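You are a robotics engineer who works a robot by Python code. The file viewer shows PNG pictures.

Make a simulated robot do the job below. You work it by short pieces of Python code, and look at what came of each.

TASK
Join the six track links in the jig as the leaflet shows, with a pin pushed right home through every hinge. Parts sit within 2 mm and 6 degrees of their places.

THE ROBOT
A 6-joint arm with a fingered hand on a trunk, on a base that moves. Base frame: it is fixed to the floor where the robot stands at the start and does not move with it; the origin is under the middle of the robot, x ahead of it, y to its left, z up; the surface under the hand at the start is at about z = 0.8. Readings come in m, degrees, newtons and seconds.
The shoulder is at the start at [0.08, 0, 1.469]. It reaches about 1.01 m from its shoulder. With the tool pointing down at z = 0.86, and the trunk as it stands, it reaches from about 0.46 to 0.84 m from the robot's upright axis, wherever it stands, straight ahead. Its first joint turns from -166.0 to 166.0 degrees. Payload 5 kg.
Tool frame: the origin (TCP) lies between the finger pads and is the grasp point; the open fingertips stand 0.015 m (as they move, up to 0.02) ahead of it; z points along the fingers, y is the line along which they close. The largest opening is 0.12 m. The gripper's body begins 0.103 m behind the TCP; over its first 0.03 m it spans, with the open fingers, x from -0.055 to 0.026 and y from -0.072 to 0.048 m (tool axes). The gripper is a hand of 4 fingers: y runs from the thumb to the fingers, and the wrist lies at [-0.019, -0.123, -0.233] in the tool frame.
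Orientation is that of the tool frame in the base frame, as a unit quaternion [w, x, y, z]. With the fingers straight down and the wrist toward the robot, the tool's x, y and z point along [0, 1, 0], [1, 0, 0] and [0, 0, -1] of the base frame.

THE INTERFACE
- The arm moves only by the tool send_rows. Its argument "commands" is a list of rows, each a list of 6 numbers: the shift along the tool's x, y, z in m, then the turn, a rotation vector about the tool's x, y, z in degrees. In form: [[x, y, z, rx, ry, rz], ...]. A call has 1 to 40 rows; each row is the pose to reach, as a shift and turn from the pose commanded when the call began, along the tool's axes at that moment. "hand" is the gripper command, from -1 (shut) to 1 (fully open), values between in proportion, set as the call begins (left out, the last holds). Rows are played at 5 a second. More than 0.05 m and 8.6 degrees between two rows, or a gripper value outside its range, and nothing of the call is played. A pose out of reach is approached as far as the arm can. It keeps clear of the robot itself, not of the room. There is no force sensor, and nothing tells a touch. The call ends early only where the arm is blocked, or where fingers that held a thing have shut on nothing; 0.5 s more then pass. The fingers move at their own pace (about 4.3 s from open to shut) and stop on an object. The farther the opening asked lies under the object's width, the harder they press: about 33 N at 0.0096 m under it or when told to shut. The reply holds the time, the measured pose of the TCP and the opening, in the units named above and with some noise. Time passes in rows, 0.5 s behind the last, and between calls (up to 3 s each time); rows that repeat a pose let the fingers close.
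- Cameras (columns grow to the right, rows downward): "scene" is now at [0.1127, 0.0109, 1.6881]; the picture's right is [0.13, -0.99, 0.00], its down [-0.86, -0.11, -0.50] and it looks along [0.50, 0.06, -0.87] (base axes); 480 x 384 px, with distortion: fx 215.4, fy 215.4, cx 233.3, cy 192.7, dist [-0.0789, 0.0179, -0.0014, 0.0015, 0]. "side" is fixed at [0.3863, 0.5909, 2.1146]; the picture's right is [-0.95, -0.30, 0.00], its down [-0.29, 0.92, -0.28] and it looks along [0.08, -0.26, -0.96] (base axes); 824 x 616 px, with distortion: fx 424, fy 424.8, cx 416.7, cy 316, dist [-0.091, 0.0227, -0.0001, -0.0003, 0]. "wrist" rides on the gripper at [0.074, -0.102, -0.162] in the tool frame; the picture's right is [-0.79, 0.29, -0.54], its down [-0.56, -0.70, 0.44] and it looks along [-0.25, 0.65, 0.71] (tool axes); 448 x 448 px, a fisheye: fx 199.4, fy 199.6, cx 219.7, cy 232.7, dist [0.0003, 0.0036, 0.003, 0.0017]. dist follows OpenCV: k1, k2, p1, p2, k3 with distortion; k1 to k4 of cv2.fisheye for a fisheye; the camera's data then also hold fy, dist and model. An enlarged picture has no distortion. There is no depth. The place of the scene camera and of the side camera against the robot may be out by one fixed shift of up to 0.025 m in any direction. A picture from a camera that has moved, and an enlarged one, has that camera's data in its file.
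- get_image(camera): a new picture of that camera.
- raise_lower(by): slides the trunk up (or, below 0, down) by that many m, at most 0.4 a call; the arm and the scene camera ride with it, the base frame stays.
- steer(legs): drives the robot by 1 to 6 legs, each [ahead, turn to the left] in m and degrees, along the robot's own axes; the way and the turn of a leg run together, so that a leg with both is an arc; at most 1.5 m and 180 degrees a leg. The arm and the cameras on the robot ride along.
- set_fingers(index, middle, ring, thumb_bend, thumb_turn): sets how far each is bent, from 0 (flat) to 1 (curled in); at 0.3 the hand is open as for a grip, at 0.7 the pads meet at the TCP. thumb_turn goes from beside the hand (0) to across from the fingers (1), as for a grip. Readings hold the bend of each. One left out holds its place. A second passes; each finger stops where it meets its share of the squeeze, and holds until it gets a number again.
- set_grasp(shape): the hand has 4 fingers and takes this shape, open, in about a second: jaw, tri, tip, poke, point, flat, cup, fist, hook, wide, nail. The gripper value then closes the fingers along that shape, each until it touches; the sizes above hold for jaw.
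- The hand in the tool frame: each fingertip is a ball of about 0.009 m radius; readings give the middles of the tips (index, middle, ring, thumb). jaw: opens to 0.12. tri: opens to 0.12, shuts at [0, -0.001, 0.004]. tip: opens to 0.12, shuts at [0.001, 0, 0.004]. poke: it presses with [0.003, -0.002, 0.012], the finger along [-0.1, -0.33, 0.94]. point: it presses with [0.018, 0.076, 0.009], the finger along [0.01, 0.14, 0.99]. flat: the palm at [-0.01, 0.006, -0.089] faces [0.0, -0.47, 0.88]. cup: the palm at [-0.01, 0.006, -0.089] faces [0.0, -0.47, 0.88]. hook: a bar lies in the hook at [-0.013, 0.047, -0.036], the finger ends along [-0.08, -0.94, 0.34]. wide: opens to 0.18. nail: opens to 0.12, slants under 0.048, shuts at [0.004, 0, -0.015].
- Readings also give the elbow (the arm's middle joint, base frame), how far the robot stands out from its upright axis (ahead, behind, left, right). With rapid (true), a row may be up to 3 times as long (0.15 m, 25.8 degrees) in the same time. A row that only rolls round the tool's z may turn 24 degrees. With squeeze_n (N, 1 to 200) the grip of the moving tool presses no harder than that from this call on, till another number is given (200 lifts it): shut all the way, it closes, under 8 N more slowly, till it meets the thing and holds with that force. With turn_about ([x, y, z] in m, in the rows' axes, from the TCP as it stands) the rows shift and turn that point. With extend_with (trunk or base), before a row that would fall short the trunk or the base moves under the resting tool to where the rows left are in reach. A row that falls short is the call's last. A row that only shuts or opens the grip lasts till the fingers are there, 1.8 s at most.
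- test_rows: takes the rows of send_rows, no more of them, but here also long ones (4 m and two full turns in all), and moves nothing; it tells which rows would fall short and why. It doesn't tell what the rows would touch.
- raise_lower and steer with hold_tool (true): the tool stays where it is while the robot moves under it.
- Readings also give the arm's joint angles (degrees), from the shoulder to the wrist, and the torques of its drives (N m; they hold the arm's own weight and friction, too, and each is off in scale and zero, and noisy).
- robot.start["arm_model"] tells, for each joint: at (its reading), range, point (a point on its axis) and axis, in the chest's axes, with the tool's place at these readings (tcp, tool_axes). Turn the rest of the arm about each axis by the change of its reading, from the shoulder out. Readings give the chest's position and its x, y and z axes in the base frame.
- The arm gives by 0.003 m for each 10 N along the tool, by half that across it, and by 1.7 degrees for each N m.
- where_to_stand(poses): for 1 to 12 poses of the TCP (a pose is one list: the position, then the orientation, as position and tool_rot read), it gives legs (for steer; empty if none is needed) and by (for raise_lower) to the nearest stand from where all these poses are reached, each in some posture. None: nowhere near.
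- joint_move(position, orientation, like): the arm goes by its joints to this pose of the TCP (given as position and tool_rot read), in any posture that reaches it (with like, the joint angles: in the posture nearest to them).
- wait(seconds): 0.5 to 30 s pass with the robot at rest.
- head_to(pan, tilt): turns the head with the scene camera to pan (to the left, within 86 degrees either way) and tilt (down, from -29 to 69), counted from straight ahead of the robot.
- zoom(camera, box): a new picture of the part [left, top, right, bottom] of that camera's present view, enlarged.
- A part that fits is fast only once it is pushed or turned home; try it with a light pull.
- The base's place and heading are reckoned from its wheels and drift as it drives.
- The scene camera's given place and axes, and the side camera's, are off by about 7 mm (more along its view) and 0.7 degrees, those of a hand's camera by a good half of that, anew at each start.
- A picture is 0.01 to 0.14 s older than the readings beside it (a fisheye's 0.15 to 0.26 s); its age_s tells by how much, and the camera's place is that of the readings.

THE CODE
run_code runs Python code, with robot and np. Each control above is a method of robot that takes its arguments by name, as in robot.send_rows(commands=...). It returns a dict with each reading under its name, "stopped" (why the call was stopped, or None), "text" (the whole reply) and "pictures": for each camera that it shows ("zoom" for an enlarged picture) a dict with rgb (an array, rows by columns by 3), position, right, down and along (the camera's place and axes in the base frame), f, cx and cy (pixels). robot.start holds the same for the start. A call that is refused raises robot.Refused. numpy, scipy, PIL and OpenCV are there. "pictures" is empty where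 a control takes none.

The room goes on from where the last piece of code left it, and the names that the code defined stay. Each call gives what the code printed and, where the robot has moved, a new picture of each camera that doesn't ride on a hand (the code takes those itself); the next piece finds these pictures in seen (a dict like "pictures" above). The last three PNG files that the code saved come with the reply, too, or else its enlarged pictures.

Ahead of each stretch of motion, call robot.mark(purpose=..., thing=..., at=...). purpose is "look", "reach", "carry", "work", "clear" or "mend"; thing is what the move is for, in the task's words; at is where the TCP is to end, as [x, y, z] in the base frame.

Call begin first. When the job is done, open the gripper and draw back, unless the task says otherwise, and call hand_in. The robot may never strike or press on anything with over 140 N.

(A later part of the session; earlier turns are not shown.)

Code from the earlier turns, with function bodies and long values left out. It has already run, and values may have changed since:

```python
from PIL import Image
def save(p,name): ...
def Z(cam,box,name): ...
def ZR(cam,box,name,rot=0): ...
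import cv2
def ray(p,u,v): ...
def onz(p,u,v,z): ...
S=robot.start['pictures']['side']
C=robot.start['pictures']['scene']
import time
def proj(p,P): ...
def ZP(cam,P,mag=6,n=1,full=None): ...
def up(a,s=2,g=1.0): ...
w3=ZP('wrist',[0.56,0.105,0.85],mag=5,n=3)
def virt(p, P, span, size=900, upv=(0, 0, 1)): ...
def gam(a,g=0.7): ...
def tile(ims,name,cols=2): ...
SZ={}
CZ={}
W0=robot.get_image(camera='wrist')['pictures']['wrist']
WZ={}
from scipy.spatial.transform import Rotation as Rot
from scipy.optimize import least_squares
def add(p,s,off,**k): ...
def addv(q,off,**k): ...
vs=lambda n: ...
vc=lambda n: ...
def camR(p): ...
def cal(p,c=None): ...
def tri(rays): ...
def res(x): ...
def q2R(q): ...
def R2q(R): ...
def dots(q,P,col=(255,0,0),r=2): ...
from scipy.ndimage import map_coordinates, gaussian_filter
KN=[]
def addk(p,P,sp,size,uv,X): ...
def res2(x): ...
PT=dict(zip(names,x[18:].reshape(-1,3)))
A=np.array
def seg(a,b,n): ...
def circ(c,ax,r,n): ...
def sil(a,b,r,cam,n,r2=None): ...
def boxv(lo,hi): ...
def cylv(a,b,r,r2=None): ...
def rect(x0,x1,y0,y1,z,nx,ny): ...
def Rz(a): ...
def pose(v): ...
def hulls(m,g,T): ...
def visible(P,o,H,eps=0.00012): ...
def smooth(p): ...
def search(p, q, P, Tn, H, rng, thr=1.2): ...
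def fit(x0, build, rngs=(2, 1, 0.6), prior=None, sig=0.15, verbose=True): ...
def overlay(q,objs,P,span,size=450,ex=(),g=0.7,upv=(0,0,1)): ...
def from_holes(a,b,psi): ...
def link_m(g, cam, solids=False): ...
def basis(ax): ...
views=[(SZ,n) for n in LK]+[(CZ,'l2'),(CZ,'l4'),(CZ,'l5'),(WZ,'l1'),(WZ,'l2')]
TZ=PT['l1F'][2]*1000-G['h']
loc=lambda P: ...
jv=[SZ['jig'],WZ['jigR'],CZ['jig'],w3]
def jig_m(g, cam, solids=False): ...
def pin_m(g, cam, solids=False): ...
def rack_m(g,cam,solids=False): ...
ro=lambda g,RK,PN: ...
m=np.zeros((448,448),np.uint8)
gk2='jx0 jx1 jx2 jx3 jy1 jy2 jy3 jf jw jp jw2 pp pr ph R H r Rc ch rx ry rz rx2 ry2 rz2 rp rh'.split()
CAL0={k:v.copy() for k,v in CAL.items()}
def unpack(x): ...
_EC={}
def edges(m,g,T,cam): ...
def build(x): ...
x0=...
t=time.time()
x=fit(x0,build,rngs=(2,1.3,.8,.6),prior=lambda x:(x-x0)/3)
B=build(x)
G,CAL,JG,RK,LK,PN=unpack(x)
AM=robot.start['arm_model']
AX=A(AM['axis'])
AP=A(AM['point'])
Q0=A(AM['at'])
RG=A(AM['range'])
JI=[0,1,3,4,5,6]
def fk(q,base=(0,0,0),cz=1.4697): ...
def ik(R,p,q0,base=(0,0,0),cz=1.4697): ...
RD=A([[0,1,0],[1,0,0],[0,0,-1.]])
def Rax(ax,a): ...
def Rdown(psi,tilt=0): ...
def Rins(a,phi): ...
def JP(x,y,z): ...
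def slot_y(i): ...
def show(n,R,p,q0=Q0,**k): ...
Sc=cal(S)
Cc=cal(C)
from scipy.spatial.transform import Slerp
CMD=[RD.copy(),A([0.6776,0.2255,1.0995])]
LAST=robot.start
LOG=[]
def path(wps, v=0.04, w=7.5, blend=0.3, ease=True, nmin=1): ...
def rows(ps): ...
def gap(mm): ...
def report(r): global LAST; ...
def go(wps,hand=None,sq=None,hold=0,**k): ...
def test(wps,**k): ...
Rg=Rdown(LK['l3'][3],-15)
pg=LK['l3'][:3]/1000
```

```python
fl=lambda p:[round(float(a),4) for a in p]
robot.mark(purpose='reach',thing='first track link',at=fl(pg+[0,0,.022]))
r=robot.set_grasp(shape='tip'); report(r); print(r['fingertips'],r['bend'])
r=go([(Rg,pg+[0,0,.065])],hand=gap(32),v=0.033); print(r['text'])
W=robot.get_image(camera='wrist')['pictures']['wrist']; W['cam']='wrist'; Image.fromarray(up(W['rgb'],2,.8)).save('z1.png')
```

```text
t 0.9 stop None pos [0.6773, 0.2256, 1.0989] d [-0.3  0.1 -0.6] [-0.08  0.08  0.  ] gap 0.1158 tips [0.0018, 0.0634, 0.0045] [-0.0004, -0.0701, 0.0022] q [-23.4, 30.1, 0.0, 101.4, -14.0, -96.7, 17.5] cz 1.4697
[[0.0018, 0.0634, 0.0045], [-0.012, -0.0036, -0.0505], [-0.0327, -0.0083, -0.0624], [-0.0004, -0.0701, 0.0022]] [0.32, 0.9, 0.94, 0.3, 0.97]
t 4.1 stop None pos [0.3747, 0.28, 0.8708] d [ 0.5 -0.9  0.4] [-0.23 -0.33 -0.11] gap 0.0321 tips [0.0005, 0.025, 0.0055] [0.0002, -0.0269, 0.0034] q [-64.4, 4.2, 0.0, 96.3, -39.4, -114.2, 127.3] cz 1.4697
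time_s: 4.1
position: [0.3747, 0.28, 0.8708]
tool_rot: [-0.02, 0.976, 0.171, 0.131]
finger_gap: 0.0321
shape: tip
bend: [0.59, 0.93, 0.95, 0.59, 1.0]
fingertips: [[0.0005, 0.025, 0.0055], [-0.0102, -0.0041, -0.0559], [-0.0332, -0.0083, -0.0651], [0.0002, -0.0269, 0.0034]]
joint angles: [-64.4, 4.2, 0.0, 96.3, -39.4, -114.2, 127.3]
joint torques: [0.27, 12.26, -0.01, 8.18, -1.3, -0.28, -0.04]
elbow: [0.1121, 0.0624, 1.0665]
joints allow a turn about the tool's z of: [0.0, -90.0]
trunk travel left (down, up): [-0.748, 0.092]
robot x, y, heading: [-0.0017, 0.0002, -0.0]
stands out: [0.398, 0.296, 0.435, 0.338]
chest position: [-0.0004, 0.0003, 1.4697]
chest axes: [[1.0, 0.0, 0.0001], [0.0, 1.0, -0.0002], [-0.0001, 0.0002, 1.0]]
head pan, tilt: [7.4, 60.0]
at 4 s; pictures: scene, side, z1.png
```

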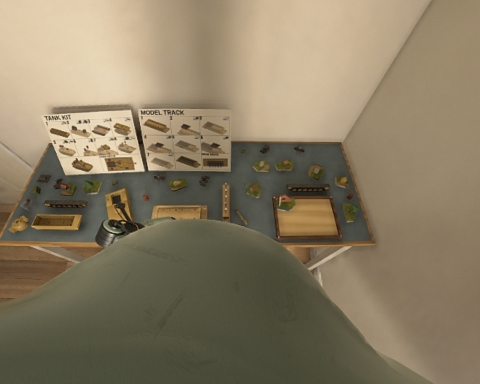

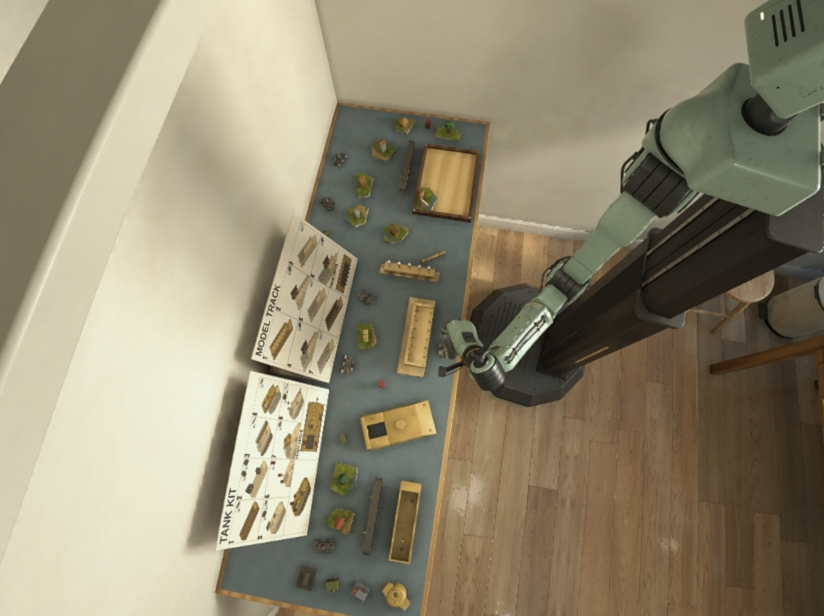

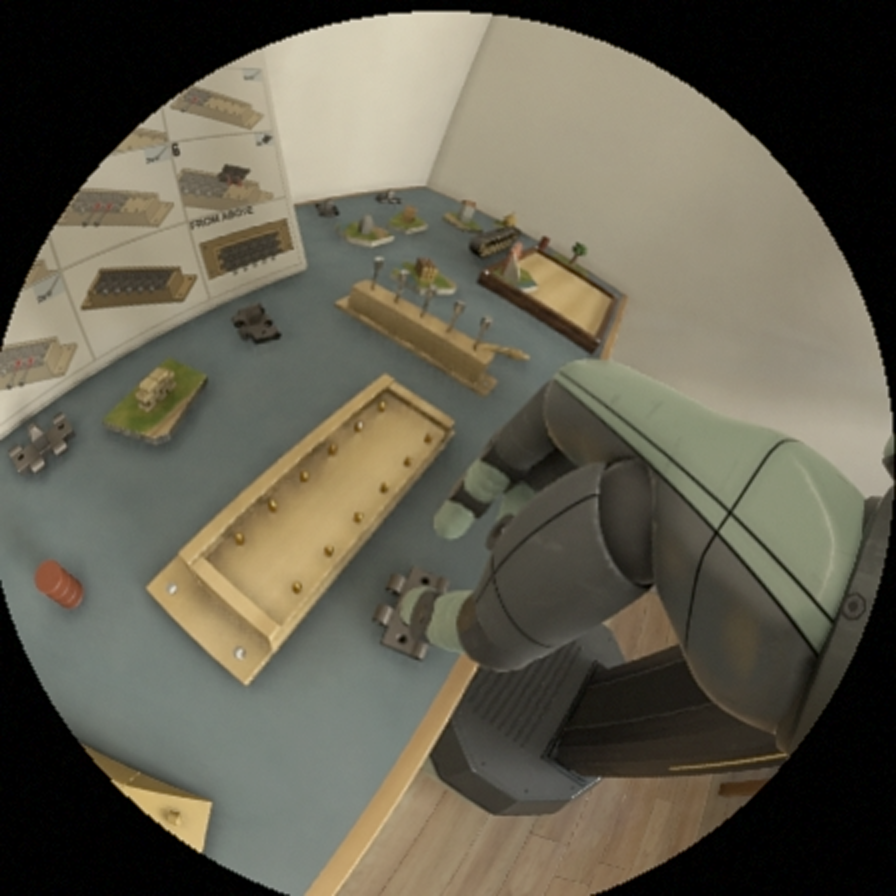

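```python
def ZB(full,P,rad,n=1):
    # zoom that covers a ball of radius rad round P
    cam=full['cam']; o=A(full['position']); e,f=basis(A(P)-o); t=np.arange(12)*np.pi/6
    uv=proj(full,A(P)+rad*(np.cos(t)[:,None]*e+np.sin(t)[:,None]*f)); Hh,Ww=full['rgb'].shape[:2]
    box=[int(max(0,uv[:,0].min())),int(max(0,uv[:,1].min())),int(min(Ww,uv[:,0].max()+1)),int(min(Hh,uv[:,1].max()+1))]
    ps=[robot.zoom(camera=cam,box=box)['pictures']['zoom'] for i in range(n)]
    p=dict(ps[0]); p['rgb']=np.mean([q['rgb'] for q in ps],0).round().astype(np.uint8); p['cam']=cam; return p
def setcam(p,T):
    q=dict(p); q['right'],q['down'],q['along']=T[0].T; q['position']=T[1]; return q
def camT(p): return camR(p),A(p['position'],float)
def mul(a,b): return a[0]@b[0],a[0]@b[1]+a[1]
def inv(a): return a[0].T,-a[0].T@a[1]
def app(a,P): return A(P)@a[0].T+a[1]
def delta(x,c):  # mm, deg about the point c
    R=Rot.from_rotvec(x[3:6],degrees=True).as_matrix(); return R,c-R@c+A(x[:3])/1000
def img(cam):
    p=robot.get_image(camera=cam)['pictures'][cam]; p['cam']=cam; return p
pk=dict(sBL=(172,589),sFL=(239,653),f1=(297,587),b1=(240,539),f6=(428,439),b6=(382,406),h5=(379,260),h1=(486,320),pBL=(148,587),pFL=(246,683),pBR=(389,375))
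T0=camT(cal(W)); c0=CMD[1]
so=least_squares(lambda x:(proj(setcam(W,mul(delta(x,c0),T0)),[PT[k] for k in pk])-((A(list(pk.values()))+.5)/2-.5)).ravel(),np.zeros(6)); print(so.x,so.fun.round(1))
T1=mul(delta(so.x,c0),T0); Wc=setcam(W,T1)
V=[(ZB(Wc,JP(10,85,25),.045),'jig'),(ZB(Wc,JP(5,-40,35),.05),'jig'),(ZB(Wc,pose(RK)[1]+[0,0,.035],.08),'rack'),(ZB(Wc,pose(LK['l1'])[1]+[0,0,.01],.04),'l1'),(ZB(Wc,pose(LK['l2'])[1]+[0,0,.01],.025),'l2')]
def objs(n): return [(jig_m,G,pose(JG))] if n=='jig' else ro(G,RK,PN) if n=='rack' else [(link_m,G,pose(LK[n]))]
x=fit(np.zeros(6),lambda x:[(p,setcam(p,mul(delta(x,c0),T1)),objs(n),[]) for p,n in V],rngs=(3,2,1,.6)); print(x,fit.sd)
T1=mul(delta(x,c0),T1); Wc=setcam(W,T1)
def ov(p,T,ob,s=1.3,ex=()):
    q=setcam(p,T); q=dict(q,rgb=up(p['rgb'],s,.75)); s=q['rgb'].shape[1]/p['rgb'].shape[1]; q.update(f=q['f']*s,cx=(q['cx']+.5)*s-.5,cy=(q['cy']+.5)*s-.5)
    H=list(ex)+[h for m,g_,T_ in ob for h in hulls(m,g_,T_)]
    for m,g_,T_ in ob:
        Pp,_=edges(m,g_,T_,q); Pp=Pp[visible(Pp,A(q['position']),H)&((Pp-q['position'])@q['along']>.02)]
        if len(Pp): dots(q,Pp,r=1)
    return q
hz=ZB(Wc,CMD[1]+[0,0,-.012],.035,n=2)
tile([ov(p,T1,objs(n)) for p,n in V]+[ov(hz,T1,objs('l3'))],'z1.png',3)
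S1=img('side'); sz=ZB(cal(S1),CMD[1],.06,n=2); q=virt(cal(sz),CMD[1],.12,900); q['rgb']=gam(q['rgb']); SV=q
Tm=(q2R(LAST['tool_rot']),A(LAST['position'])); tips=app(Tm,LAST['fingertips'])
tile([dots(q,tips,r=9/120*900),up(hz['rgb'],2,.7)],'z2.png')
ST=[dict(T=camT(cal(W0)),raw=camT(W0),r=robot.start),dict(T=T1,raw=camT(W),r=LAST,V=V,hz=hz,sz=sz)]
for s in ST: d=mul(inv(s['raw']),s['T']); print(d[1]*1000,Rot.from_matrix(d[0]).as_rotvec(degrees=True))
```

```text
[ 6.1571 -5.49    1.8445  0.5169 -0.4957  1.1541] [ 0.4 -0.4  0.5 -0.3 -0.3  0.  -0.  -0.1  0.8 -0.7  0.3  0.2  0.9 -0.3
  2.2 -1.3 -0.1  0.1  0.  -0.1 -4.6  2.8]
fit n [[109], [153], [151, 78, 79, 75, 79, 77], [193], [213]] rms 0.126
[ 0.2827  0.3393  1.0474 -0.6251  0.3328 -0.1651] [0.0312 0.0519 0.0893 0.0136 0.0195 0.0094]
[ 0.1392 -3.07    6.4467] [ 0.0381 -0.3068 -0.2024]
[ 0.6389 -9.873   8.2769] [ 0.5215 -0.8923 -0.8655]
at 4 s; pictures: z1.png, z2.png
```

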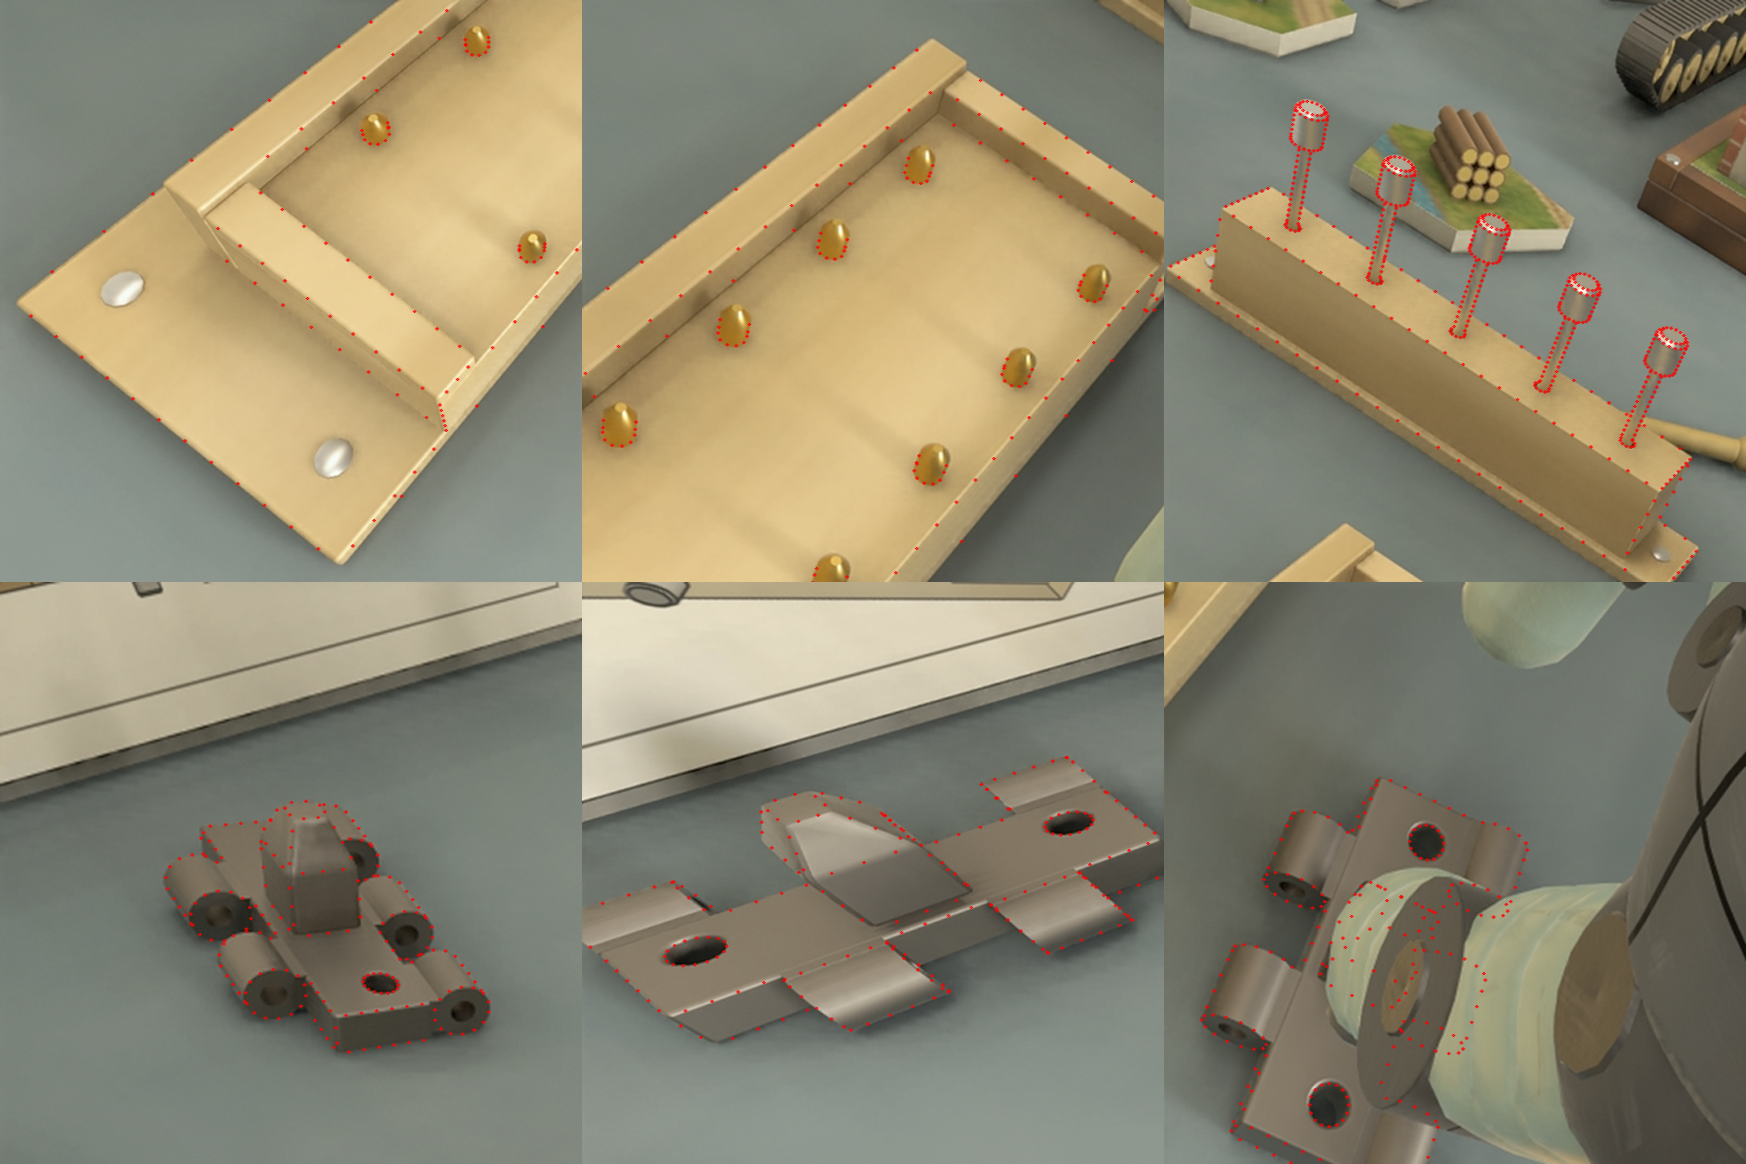

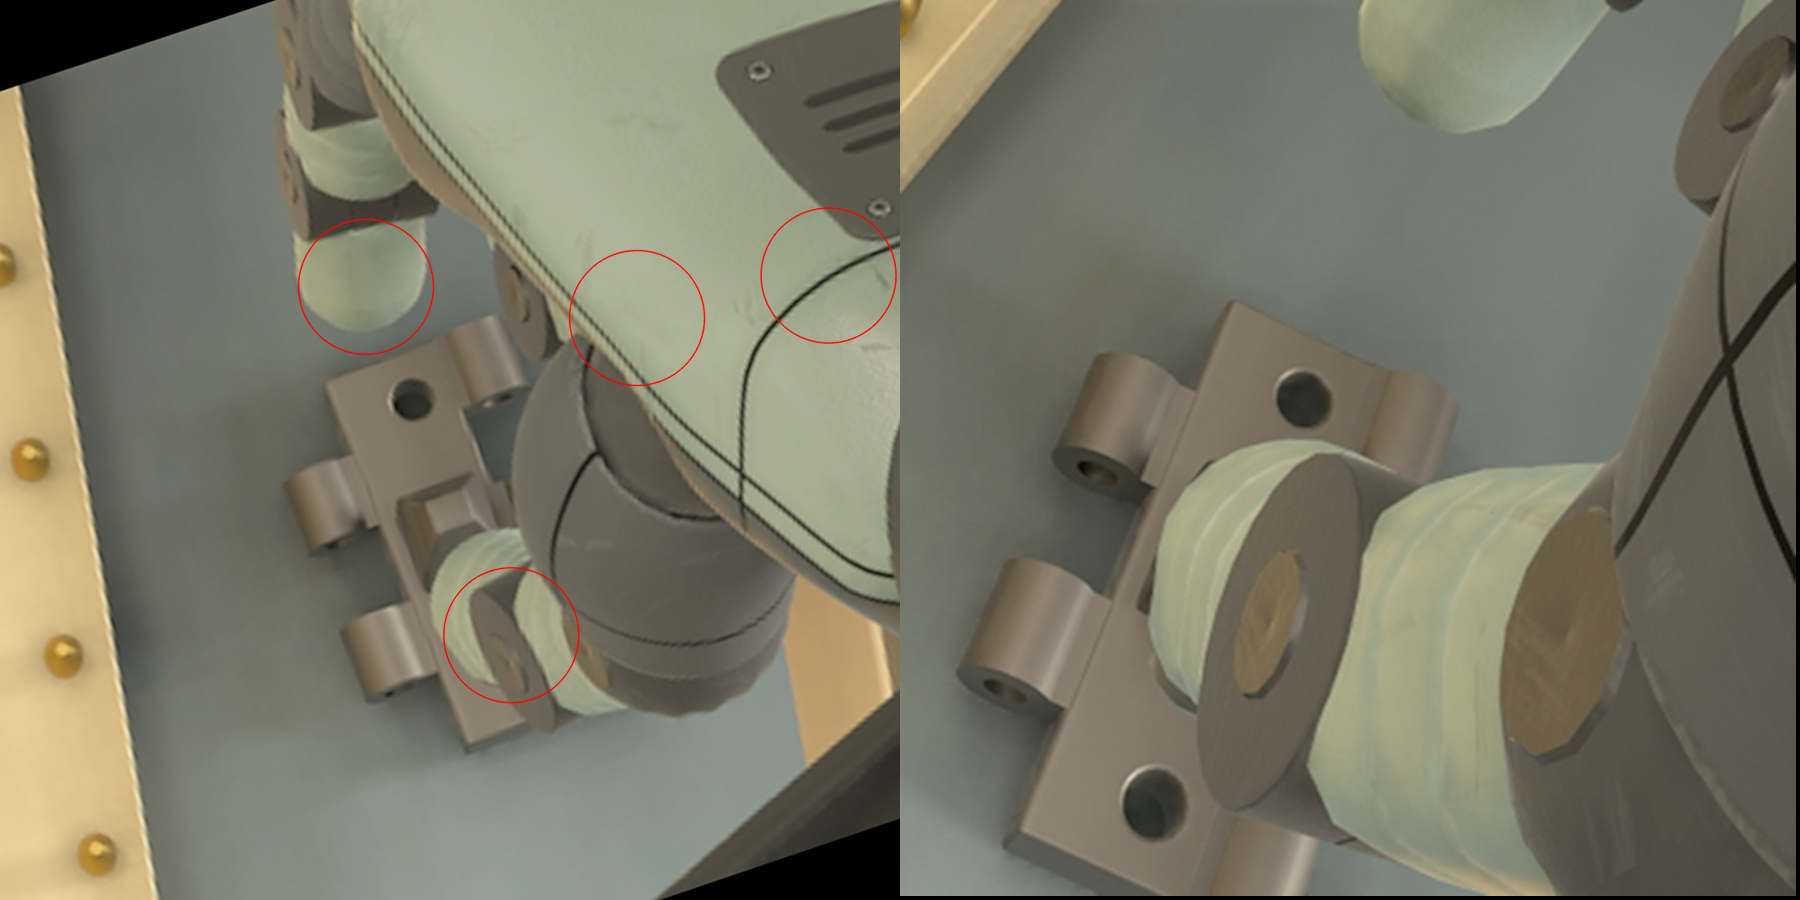

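```python
def polymask(shape,polys,s=1,off=(0,0)):
    m=np.zeros(shape,np.uint8)
    for P in polys: cv2.fillPoly(m,[((A(P)-off)/s).astype(np.int32)],1)
    return m
hz['mask']=polymask((448,448),[[[1135,640],[1160,490],[1280,425],[1420,455],[1600,440],[1660,100],[1340,140],[1340,0],[1796,0],[1796,896],[1450,896],[1190,820],[1180,720]]],2,(900,0))
V.append((hz,'l3')); G.update(jp=5.2,jf=34,ph=3.5,ph2=7)
gk2=[k for k in gk2 if k not in ('ch','Rc')]; CAL0={k:v.copy() for k,v in CAL.items()}
def build2(x):
    out=build(x[:-6]); g,cs,jg,rk,lk,pn=unpack(x[:-6]); T=mul(delta(x[-6:],c0),T1)
    for p,n in V: out.append((p,setcam(p,T),[(jig_m,g,pose(jg))] if n=='jig' else ro(g,rk,pn) if n=='rack' else [(link_m,G,pose(lk[n]))],[]))
    return out
x0=np.r_[[G[k] for k in gk2],np.zeros(18),JG[[0,1,3]],RK[[0,1,3]],np.ravel([v[[0,1,3]] for v in LK.values()]),np.ravel([v[[0,1,2,4,5]] for v in PN.values()]),np.zeros(6)]
x=fit(x0,build2,rngs=(1.3,.8,.6,.5),prior=lambda x:(x-x0)/3)
G,CAL,JG,RK,LK,PN=unpack(x[:-6]); T1=mul(delta(x[-6:],c0),T1); ST[0]['T']=camT(cal(W0)); ST[1]['T']=T1; Wc=setcam(W,T1)
print({k:round(float(G[k]),2) for k in gk2}); print(CAL,JG,RK,LK,PN)
ims=[]; FV=[]
for i in (0,3):
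    p=ZB(Wc,tips[i],.022,2); q=virt(setcam(p,T1),tips[i],.036,600); q['rgb']=gam(q['rgb'],.8); ims.append(q)
for i in (0,3):
    q=virt(cal(sz),tips[i],.036,600); q['rgb']=gam(q['rgb'],.8); ims.append(q)
FV=ims; tile(ims,'z1.png')
```

```text
fit n [[349], [306], [172], [80], [152, 53, 51, 54, 63, 65], [161, 72, 72, 74, 73, 73], [111, 75, 77, 76, 74, 74], [241], [223], [232], [204], [230], [239], [229], [203], [220], [229], [233], [217], [108], [153], [149, 77, 79, 74, 79, 77], [194], [214], [124]] rms 0.119
{'jx0': -27.83, 'jx1': 28.33, 'jx2': 37.44, 'jx3': 54.57, 'jy1': 89.16, 'jy2': 97.77, 'jy3': 123.95, 'jf': 33.82, 'jw': 40.37, 'jp': 7.48, 'jw2': 42.56, 'pp': 27.79, 'pr': 2.46, 'ph': 3.5, 'R': 4.9, 'H': 10.0, 'r': 1.88, 'rx': 81.45, 'ry': 12.97, 'rz': 33.83, 'rx2': 97.29, 'ry2': 15.9, 'rz2': 5.44, 'rp': 31.77, 'rh': 2.41}
{'side': array([ 0.0007,  0.0054, -0.0048,  0.0136, -0.0214,  0.0117]), 'scene': array([-0.0015,  0.0081, -0.0168,  0.0226,  0.0045, -0.0112]), 'wrist': array([ 0.0002, -0.0055, -0.0041,  0.0001, -0.0033,  0.0066])} [453.6769 266.2741 805.4218   8.7079] [553.9811  70.7229 805.4218   8.7382] {'l1': array([659.7631, 196.9389, 805.4218, -11.7286]), 'l2': array([642.0648, 420.0231, 805.4218,  96.9757]), 'l3': array([374.2436, 280.7827, 805.4218, -70.0673]), 'l4': array([ 933.6901, -271.5524,  805.4218, -103.0518]), 'l5': array([905.1645, -89.3906, 805.4218, 151.1861]), 'l6': array([530.6564, 928.5862, 805.4218,  18.98  ])} {1: array([492.3964,  60.9545, 876.143 ,   0.    ,  -0.1077,   0.6671]), 2: array([521.3694,  66.4003, 876.1579,   0.    ,  -1.762 ,  -1.5297]), 3: array([553.8087,  69.6316, 876.048 ,   0.    ,   0.2998,  -0.7315]), 4: array([586.6018,  75.3512, 876.0475,   0.    ,  -0.2885,   0.743 ]), 5: array([617.9307,  80.3428, 876.0412,   0.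    ,  -0.5126,   0.722 ])}
at 4 s; pictures: z1.png
```

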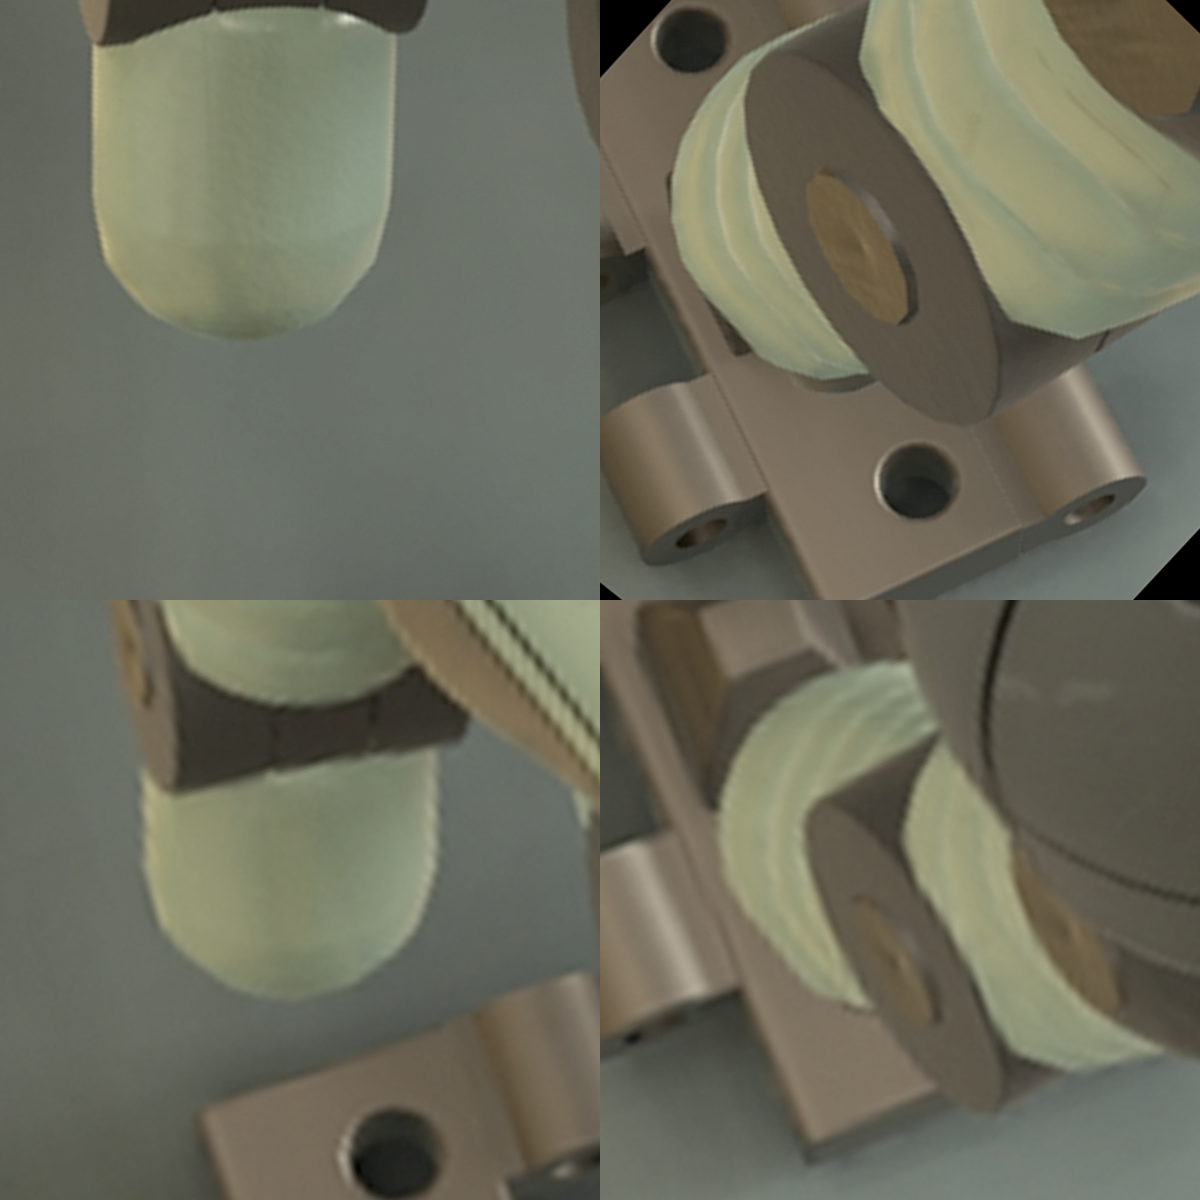

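```python
def toolT(r): return q2R(r['tool_rot']),A(r['position'],float)
XN=mul(inv(toolT(ST[1]['r'])),ST[1]['raw']); X0=mul(inv(toolT(ST[0]['r'])),ST[0]['raw']); print(XN[1],X0[1],Rot.from_matrix(XN[0]@X0[0].T).as_rotvec(degrees=True))
XN=(Rot.from_matrix([XN[0],X0[0]]).mean().as_matrix(),(XN[1]+X0[1])/2)
FO=[]  # (station, camera, ray in that camera's axes, tip in tool frame, sigma)
def addf(si,cam,q,uv,i,sig,Tc): o,d=ray(q,*uv); FO.append((si,cam,Tc[0].T@d,A(ST[si]['r']['fingertips'][i]),sig))
addf(1,'wrist',FV[0],(243,193),0,.6,T1); addf(1,'wrist',FV[1],(242,212),3,1.5,T1)
TS=camT(cal(S)); TC=camT(cal(C))
addf(1,'side',FV[2],(290,253),0,.7,TS); addf(1,'side',FV[3],(290,235),3,1.5,TS)
for k,(p,uv,X) in enumerate(KN[:6]): addf(0,p['cam'],p,uv,k%3,1.3,camT(p))
def dT(x): return Rot.from_rotvec(x[3:6],degrees=True).as_matrix(),A(x[:3])/1000
CW=JP(0,0,40)
def w2b(b,T):   # world (pictures) -> base (arm); b: shift mm, rot deg, scale %
    D=delta(b,CW); return D[0]@T[0],app(D,CW+(T[1]-CW)*(1+b[6]/100))
def b2w(b,T):
    D=inv(delta(b,CW)); return D[0]@T[0],CW+(app(D,T[1])-CW)/(1+b[6]/100)
def readT(s): return mul(s['raw'],inv(XN))
def he_res(x,parts=False):
    X=mul(XN,dT(x[:6])); b=x[6:13]; r1=[];r2=[]
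    for s in ST:
        Tv=mul(w2b(b,s['T']),inv(X)); Tr=readT(s)
        r1.append(np.r_[(Tv[1]-Tr[1])*1000/.5,Rot.from_matrix(Tv[0]@Tr[0].T).as_rotvec(degrees=True)/.12])
    for si,cam,d,tip,sig in FO:
        if cam=='wrist': e=app(inv(X),tip)
        else: e=app(inv(w2b(b,TS if cam=='side' else TC)),app(mul(w2b(b,ST[si]['T']),inv(X)),tip))
        r2.append((e-d*(e@d))*1000/sig)
    if parts: return A(r1),A(r2)
    return np.r_[np.ravel(r1),np.ravel(r2),x[:3]/A([3,3,5]),x[3:6]/.35,b[3:5]/.1,b[6]/2]
so=least_squares(he_res,np.zeros(13)); HE=so.x; print(HE.round(2),np.sqrt(np.diag(np.linalg.inv(so.jac.T@so.jac))).round(2)); print(*[a.round(1) for a in he_res(HE,True)],sep='\n')
XH=mul(XN,dT(HE[:6])); BW=HE[6:13]
Tw=b2w(BW,mul(w2b(BW,T1),inv(XH))); print('tool in world',Tw[1],Rot.from_matrix(Tw[0]@CMD[0].T).as_rotvec(degrees=True))
print('index by stereo',tri([ray(FV[0],243,193),ray(FV[2],290,253)]),app(Tw,LAST['fingertips'][0]))
print('side shift',w2b(BW,TS)[1]-S['position'],'scene shift',w2b(BW,TC)[1]-C['position'],'table z',w2b(BW,pose(JG))[1])
```

```text
[ 0.0727 -0.101  -0.161 ] [ 0.0728 -0.0989 -0.161 ] [ 0.0941 -0.0967  0.0442]
[-2.37 -4.1   8.18  0.07 -0.45 -0.34 -1.71  3.08 -8.52  0.06  0.09 -0.28
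  1.69] [0.54 0.5  0.91 0.1  0.12 0.13 0.54 0.66 1.07 0.08 0.07 0.14 0.21]
[[-0.5 -0.3  0.6  0.2  0.3 -3.8]
 [ 0.5  0.3 -0.6 -1.  -0.1  4.2]]
[[ 0.9  1.1 -0.2]
 [ 0.4  0.3 -0.1]
 [-2.5 -2.2  0.3]
 [-1.1 -0.7  0.1]
 [-0.5  0.3  0. ]
 [ 0.1  0.1  0. ]
 [-0.6  0.2 -0. ]
 [ 0.9  0.9 -0. ]
 [ 0.9  0.  -0.1]
 [ 0.8  1.  -0.2]]
tool in world [0.3773 0.2776 0.8783] [-0.3767 -0.3757  0.6635]
index by stereo [0.3869 0.2573 0.8771] [0.3879 0.2548 0.8733]
side shift [-0.0052 -0.0196  0.0078] scene shift [-0.0141 -0.0245  0.0135] table z [0.4519 0.2694 0.7962]
at 4 s; pictures: none, as the robot has not moved
```

```python
for p in [W]+[p for p,n in V]+[img('wrist')]: print(p['position'],p['right'],p['along'],p['age_s'])
for p in (C,img('scene')): print(p['position'],p['right'],p['along'])
print(LAST['pictures'].keys())
for s in ST:
    r=s['r']; R,p,_=fk(A(r['joint angles'])); print(p,r['position'],Rot.from_matrix(R@q2R(r['tool_rot']).T).as_rotvec(degrees=True))
C1=img('scene'); 
CV=[(ZB(cal(C1),pose(RK)[1]+[0,0,.03],.1,2),'rack')]+[(ZB(cal(C1),pose(LK[n])[1],.05,2),n) for n in ('l1','l2','l4','l5','l6')]
x=fit(np.zeros(6),lambda x:[(p,setcam(p,mul(delta(x,np.zeros(3)),TC)),objs(n),[]) for p,n in CV],rngs=(3,2,1,.6)); print(x,fit.sd)
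tile([ov(p,TC,objs(n),1) for p,n in CV],'z1.png',3)
```

```text
[0.3663 0.3854 1.0447] [-0.7534 -0.5761  0.3172] [ 0.1708 -0.6371 -0.7517] 0.198
[0.3663 0.3854 1.0447] [-0.7534 -0.5761  0.3172] [ 0.1708 -0.6371 -0.7517] 0.198
[0.3663 0.3854 1.0447] [-0.7534 -0.5761  0.3172] [ 0.1708 -0.6371 -0.7517] 0.198
[0.3663 0.3854 1.0447] [-0.7534 -0.5761  0.3172] [ 0.1708 -0.6371 -0.7517] 0.198
[0.3663 0.3854 1.0447] [-0.7534 -0.5761  0.3172] [ 0.1708 -0.6371 -0.7517] 0.198
[0.3663 0.3854 1.0447] [-0.7534 -0.5761  0.3172] [ 0.1708 -0.6371 -0.7517] 0.198
[0.3663 0.3854 1.0447] [-0.7534 -0.5761  0.3172] [ 0.1708 -0.6371 -0.7517] 0.198
[0.3663 0.3854 1.0447] [-0.7534 -0.5761  0.3172] [ 0.1708 -0.6371 -0.7517] 0.198
[0.1127 0.0109 1.6881] [ 0.1295 -0.9916  0.0001] [ 0.4961  0.0647 -0.8658]
[0.1125 0.0111 1.6881] [ 0.1295 -0.9916  0.0002] [ 0.4963  0.0646 -0.8658]
dict_keys([])
[0.6782 0.2251 1.1003] [0.6774, 0.2256, 1.0987] [ 0.1028 -0.1106  0.0423]
[0.3744 0.28   0.8714] [0.3747, 0.28, 0.8708] [0.0629 0.0151 0.081 ]
fit n [[160, 71, 73, 73, 73, 74], [225], [225], [211], [217], [209]] rms 0.125
[-0.7156 -0.3719  0.9411 -0.0341  0.0376  0.0008] [0.2244 0.0913 0.2192 0.0066 0.0143 0.0031]
at 4 s; pictures: z1.png
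```

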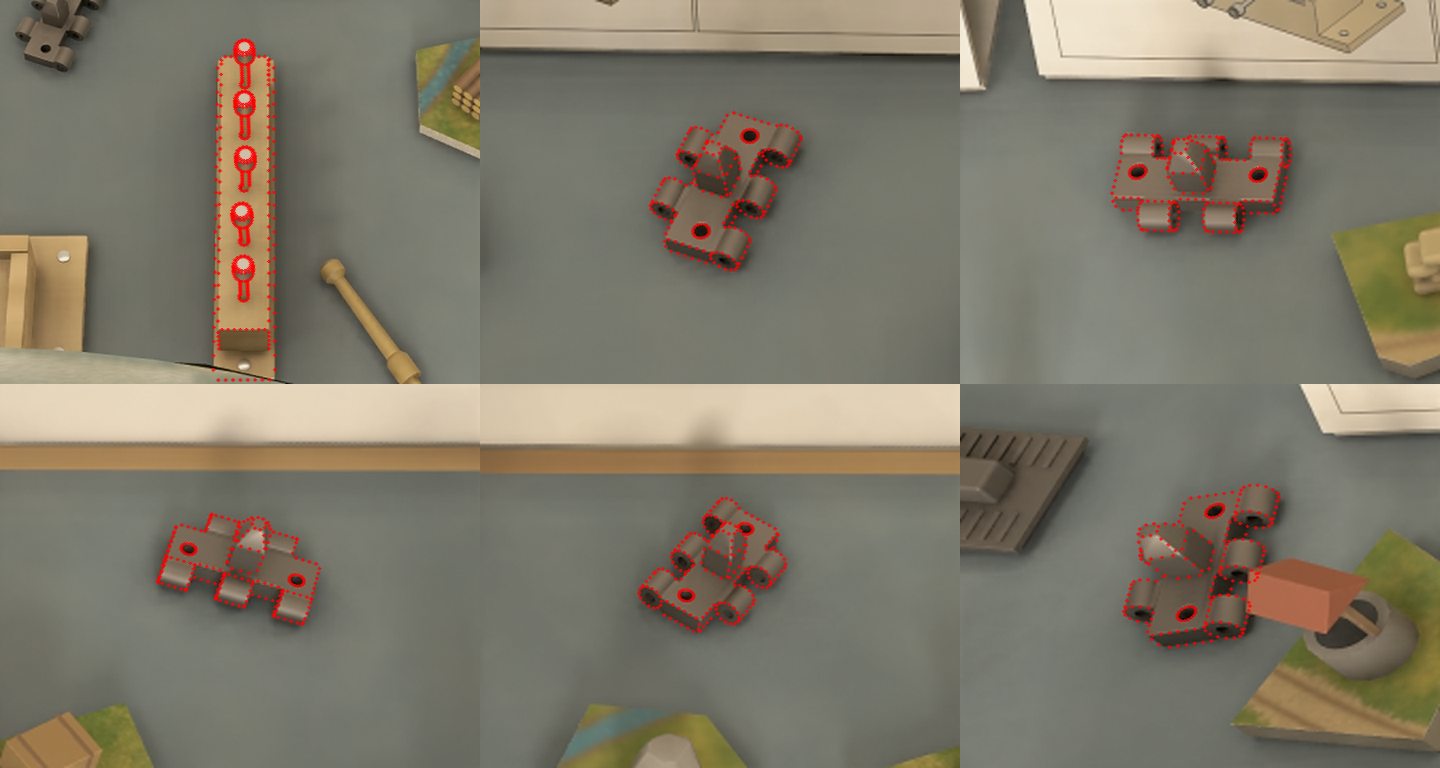

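```python
r=robot.wait(seconds=0.5); report(r)
W=img('wrist'); print(mul(inv(toolT(r)),camT(W))[1])
Wc=setcam(W,T1)
V=[(ZB(Wc,JP(10,85,25),.045),'jig'),(ZB(Wc,JP(5,-40,35),.05),'jig'),(ZB(Wc,pose(RK)[1]+[0,0,.035],.08),'rack'),(ZB(Wc,pose(LK['l1'])[1]+[0,0,.01],.04),'l1'),(ZB(Wc,pose(LK['l2'])[1]+[0,0,.01],.025),'l2')]
x=fit(np.zeros(6),lambda x:[(p,setcam(p,mul(delta(x,c0),T1)),objs(n),[]) for p,n in V],rngs=(6,4,3,2,2,1,.6)); print(x,fit.sd)
T2=mul(delta(x,c0),T1); Wc=setcam(W,T2)
tips=app(toolT(r),r['fingertips']); sz=ZB(cal(img('side')),CMD[1],.06,n=2); FV=[]
for i in (0,3):
    p=ZB(Wc,tips[i],.022,2); q=virt(setcam(p,T2),tips[i],.036,600); q['rgb']=gam(q['rgb'],.8); FV.append(q)
for i in (0,3):
    q=virt(cal(sz),tips[i],.036,600); q['rgb']=gam(q['rgb'],.8); FV.append(q)
tile(FV[:2]+[ov(V[0][0],T2,objs('jig'))]+FV[2:]+[ov(V[2][0],T2,objs('rack'))],'z1.png',3)
```

```text
t 4.6 stop None pos [0.375, 0.2801, 0.871] d [ 0.8 -0.8  0.6] [-0.21  0.02  0.13] gap 0.0321 tips [0.0005, 0.025, 0.0055] [0.0002, -0.0269, 0.0034] q [-64.3, 4.2, 0.0, 96.4, -39.3, -114.3, 127.0] cz 1.4697
[ 0.0734 -0.101  -0.1602]
fit n [[87], [83], [46, 35, 36, 34, 33, 28], [87], [196]] rms 0.145
[ -1.2457  -1.1324 -10.1199  -0.5567  -1.6274  -0.2026] [0.052  0.0851 0.2085 0.0253 0.05   0.0154]
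at 5 s; pictures: scene, side, z1.png
```

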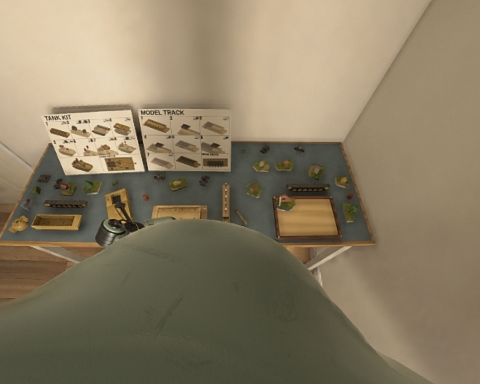

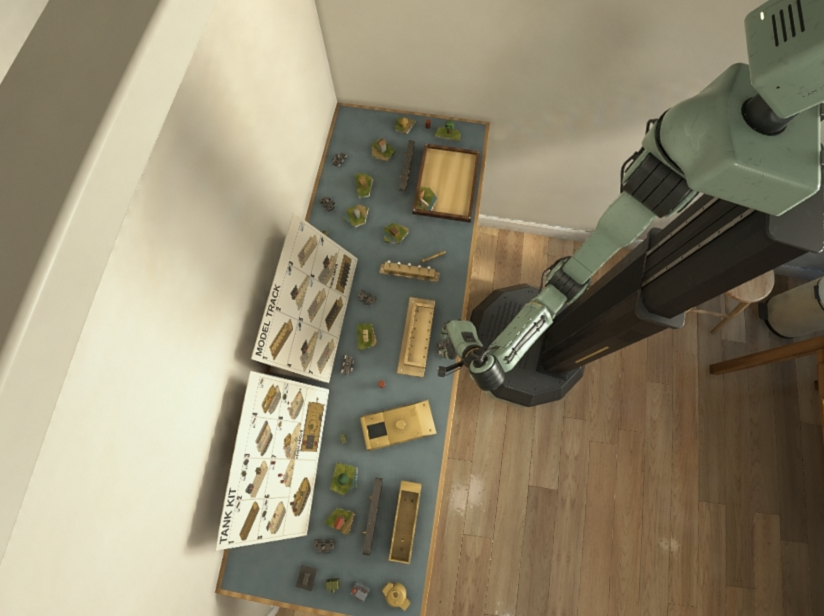

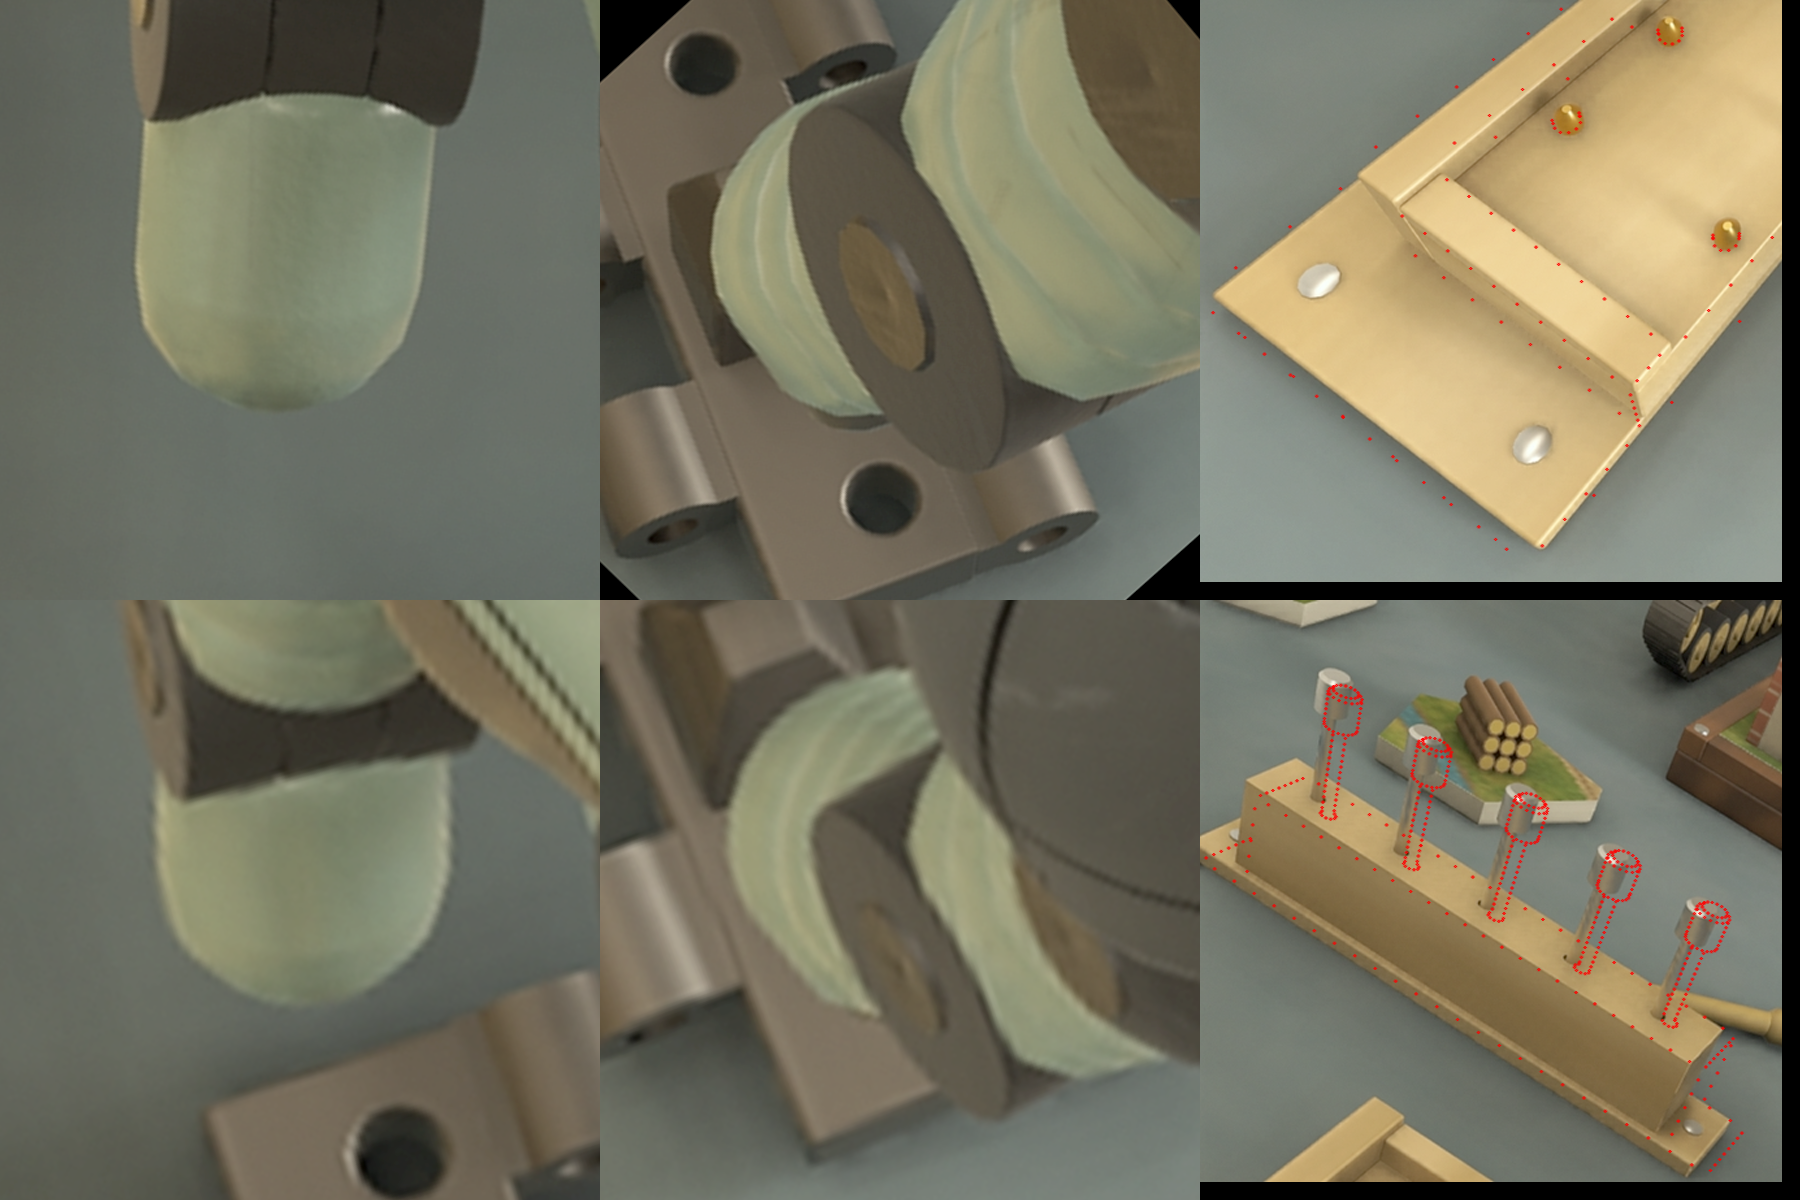

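```python
def coarse(p,q,ob,mm=8,ex=()):
    im=smooth(p)
    if 'gx' not in p:
        b=gaussian_filter(im,(1.2,1.2,0)); p['gy'],p['gx']=np.gradient(b,axis=(0,1))
    H=list(ex)+[h for m,g,T in ob for h in hulls(m,g,T)]; E=[edges(m,g,T,q) for m,g,T in ob]; P=np.concatenate([e[0] for e in E]); Tn=np.concatenate([e[1] for e in E])
    o=A(q['position']); uv=proj(q,P); ok=visible(P,o,H)&(uv.min(1)>2)&(uv[:,0]<im.shape[1]-3)&(uv[:,1]<im.shape[0]-3)&((P-o)@q['along']>.02)
    if p.get('mask') is not None: ok&=map_coordinates(p['mask'].astype(float),[uv[:,1],uv[:,0]],order=0)<.5
    P,Tn,uv=P[ok],Tn[ok],uv[ok]
    if len(P)<8: return P,uv,1
    t=proj(q,P+Tn*1e-4)-uv; t/=np.linalg.norm(t,axis=1)[:,None]+1e-12; n=np.c_[-t[:,1],t[:,0]]
    e,f=basis(P.mean(0)-o); de=proj(q,P+e*1e-3)-uv; df=proj(q,P+f*1e-3)-uv; sc=np.sqrt(np.mean(abs(np.cross(de,df))))
    s=np.arange(-mm,mm+.01,max(1.5/sc,mm/30)); a,b=[z.ravel() for z in np.meshgrid(s,s)]
    X=np.round(uv[None]+a[:,None,None]*de[None]+b[:,None,None]*df[None]).astype(int); u=np.clip(X[...,0],0,im.shape[1]-1); v=np.clip(X[...,1],0,im.shape[0]-1)
    gx,gy=p['gx'][v,u],p['gy'][v,u]; gn=np.linalg.norm(gx*n[None,:,0,None]+gy*n[None,:,1,None],axis=-1); gt=np.linalg.norm(gx*t[None,:,0,None]+gy*t[None,:,1,None],axis=-1)
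    k=np.argmax((np.sqrt(np.clip(gn-gt,0,12))).mean(1)*np.exp(-(a*a+b*b)/mm**2/6)); return P,uv+a[k]*de+b[k]*df,sc
def locate(V,T,c,mm=8,fine=(1.5,1,.6,.5),verbose=True):
    O=[objs(n) if isinstance(n,str) else n for p,n in V]
    for m_ in (mm,mm/2.5):
        M=[coarse(p,setcam(p,T),ob,m_) for (p,n),ob in zip(V,O)]
        so=least_squares(lambda x:np.r_[np.concatenate([((proj(setcam(p,mul(delta(x,c),T)),P)-uv)/sc/np.sqrt(len(P))/.4).ravel() for (p,n),(P,uv,sc) in zip(V,M) if len(P)>=8]),x[:3]/5,x[3:]/1],np.zeros(6))
        T=mul(delta(so.x,c),T)
    x=fit(np.zeros(6),lambda x:[(p,setcam(p,mul(delta(x,c),T)),ob,[]) for (p,n),ob in zip(V,O)],rngs=fine,prior=lambda x:np.r_[x[:3]/3,x[3:]/.6],verbose=verbose)
    return mul(delta(x,c),T)
import warnings; warnings.filterwarnings('ignore')
T2=locate(V,camT(cal(W)),c0,12); print(fit.sd)
ST[1]=dict(T=T2,raw=camT(W),r=LAST,V=V)
for s in ST: d=mul(inv(s['raw']),s['T']); print(d[1]*1000,Rot.from_matrix(d[0]).as_rotvec(degrees=True))
Tbad=(camR(FV[0]['src']),None); FO=FO[4:]
addf(1,'wrist',FV[0],(279,267),0,.6,Tbad); addf(1,'wrist',FV[1],(272,258),3,1.5,Tbad)
addf(1,'side',FV[2],(303,258),0,.6,TS); addf(1,'side',FV[3],(298,243),3,1.5,TS)
so=least_squares(he_res,np.zeros(13)); HE=so.x; print(HE.round(2),np.sqrt(np.diag(np.linalg.inv(so.jac.T@so.jac))).round(2)); print(*[a.round(1) for a in he_res(HE,True)],sep='\n')
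XH=mul(XN,dT(HE[:6])); BW=HE[6:13]
Tw=b2w(BW,mul(w2b(BW,T2),inv(XH))); print('tool in world',Tw[1],Rot.from_matrix(Tw[0]@CMD[0].T).as_rotvec(degrees=True))
print('index by stereo',tri([(T2[1],T2[0]@FO[6][2]),ray(FV[2],303,258)]),app(Tw,LAST['fingertips'][0]))
print('side shift',w2b(BW,TS)[1]-S['position'],'scene shift',w2b(BW,TC)[1]-C['position'],'table z',w2b(BW,pose(JG))[1])
tile([ov(p,T2,objs(n),1) for p,n in V[:4]],'z1.png',4)
```

```text
fit n [[109], [161], [147, 74, 81, 75, 78, 78], [192], [212]] rms 0.101
[0.0295 0.0474 0.0825 0.0123 0.018  0.0087]
[ 0.0939 -3.2909  6.5676] [ 0.0112 -0.3132 -0.2325]
[ 2.068  -7.709   8.8225] [ 0.0186 -0.391  -0.1205]
[-2.32 -4.3   9.14 -0.13 -0.19  0.09  0.81  2.98 -4.79  0.04  0.01 -0.36
  0.53] [0.53 0.5  0.88 0.1  0.12 0.13 0.53 0.64 1.06 0.08 0.07 0.14 0.21]
[[-0.   0.2  0.1 -0.4  0.4  0. ]
 [ 0.  -0.2 -0.1  0.1 -0.4 -0.3]]
[[-0.6  0.4  0. ]
 [ 0.1  0.1  0. ]
 [-0.4 -0.  -0.1]
 [ 0.   0.4  0. ]
 [ 0.2 -0.7  0. ]
 [ 0.2  0.3 -0.1]
 [-0.4  0.6 -0.1]
 [ 0.1  0.3 -0.1]
 [ 0.1 -1.   0. ]
 [ 0.   0.1 -0. ]]
tool in world [0.3749 0.2778 0.875 ] [-0.22   -0.0814  0.3517]
index by stereo [0.3852 0.2563 0.8725] [0.3854 0.255  0.8699]
side shift [-0.0032 -0.0226 -0.0032] scene shift [-0.0091 -0.0206  0.0071] table z [0.4545 0.2693 0.8004]
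at 5 s; pictures: z1.png
```

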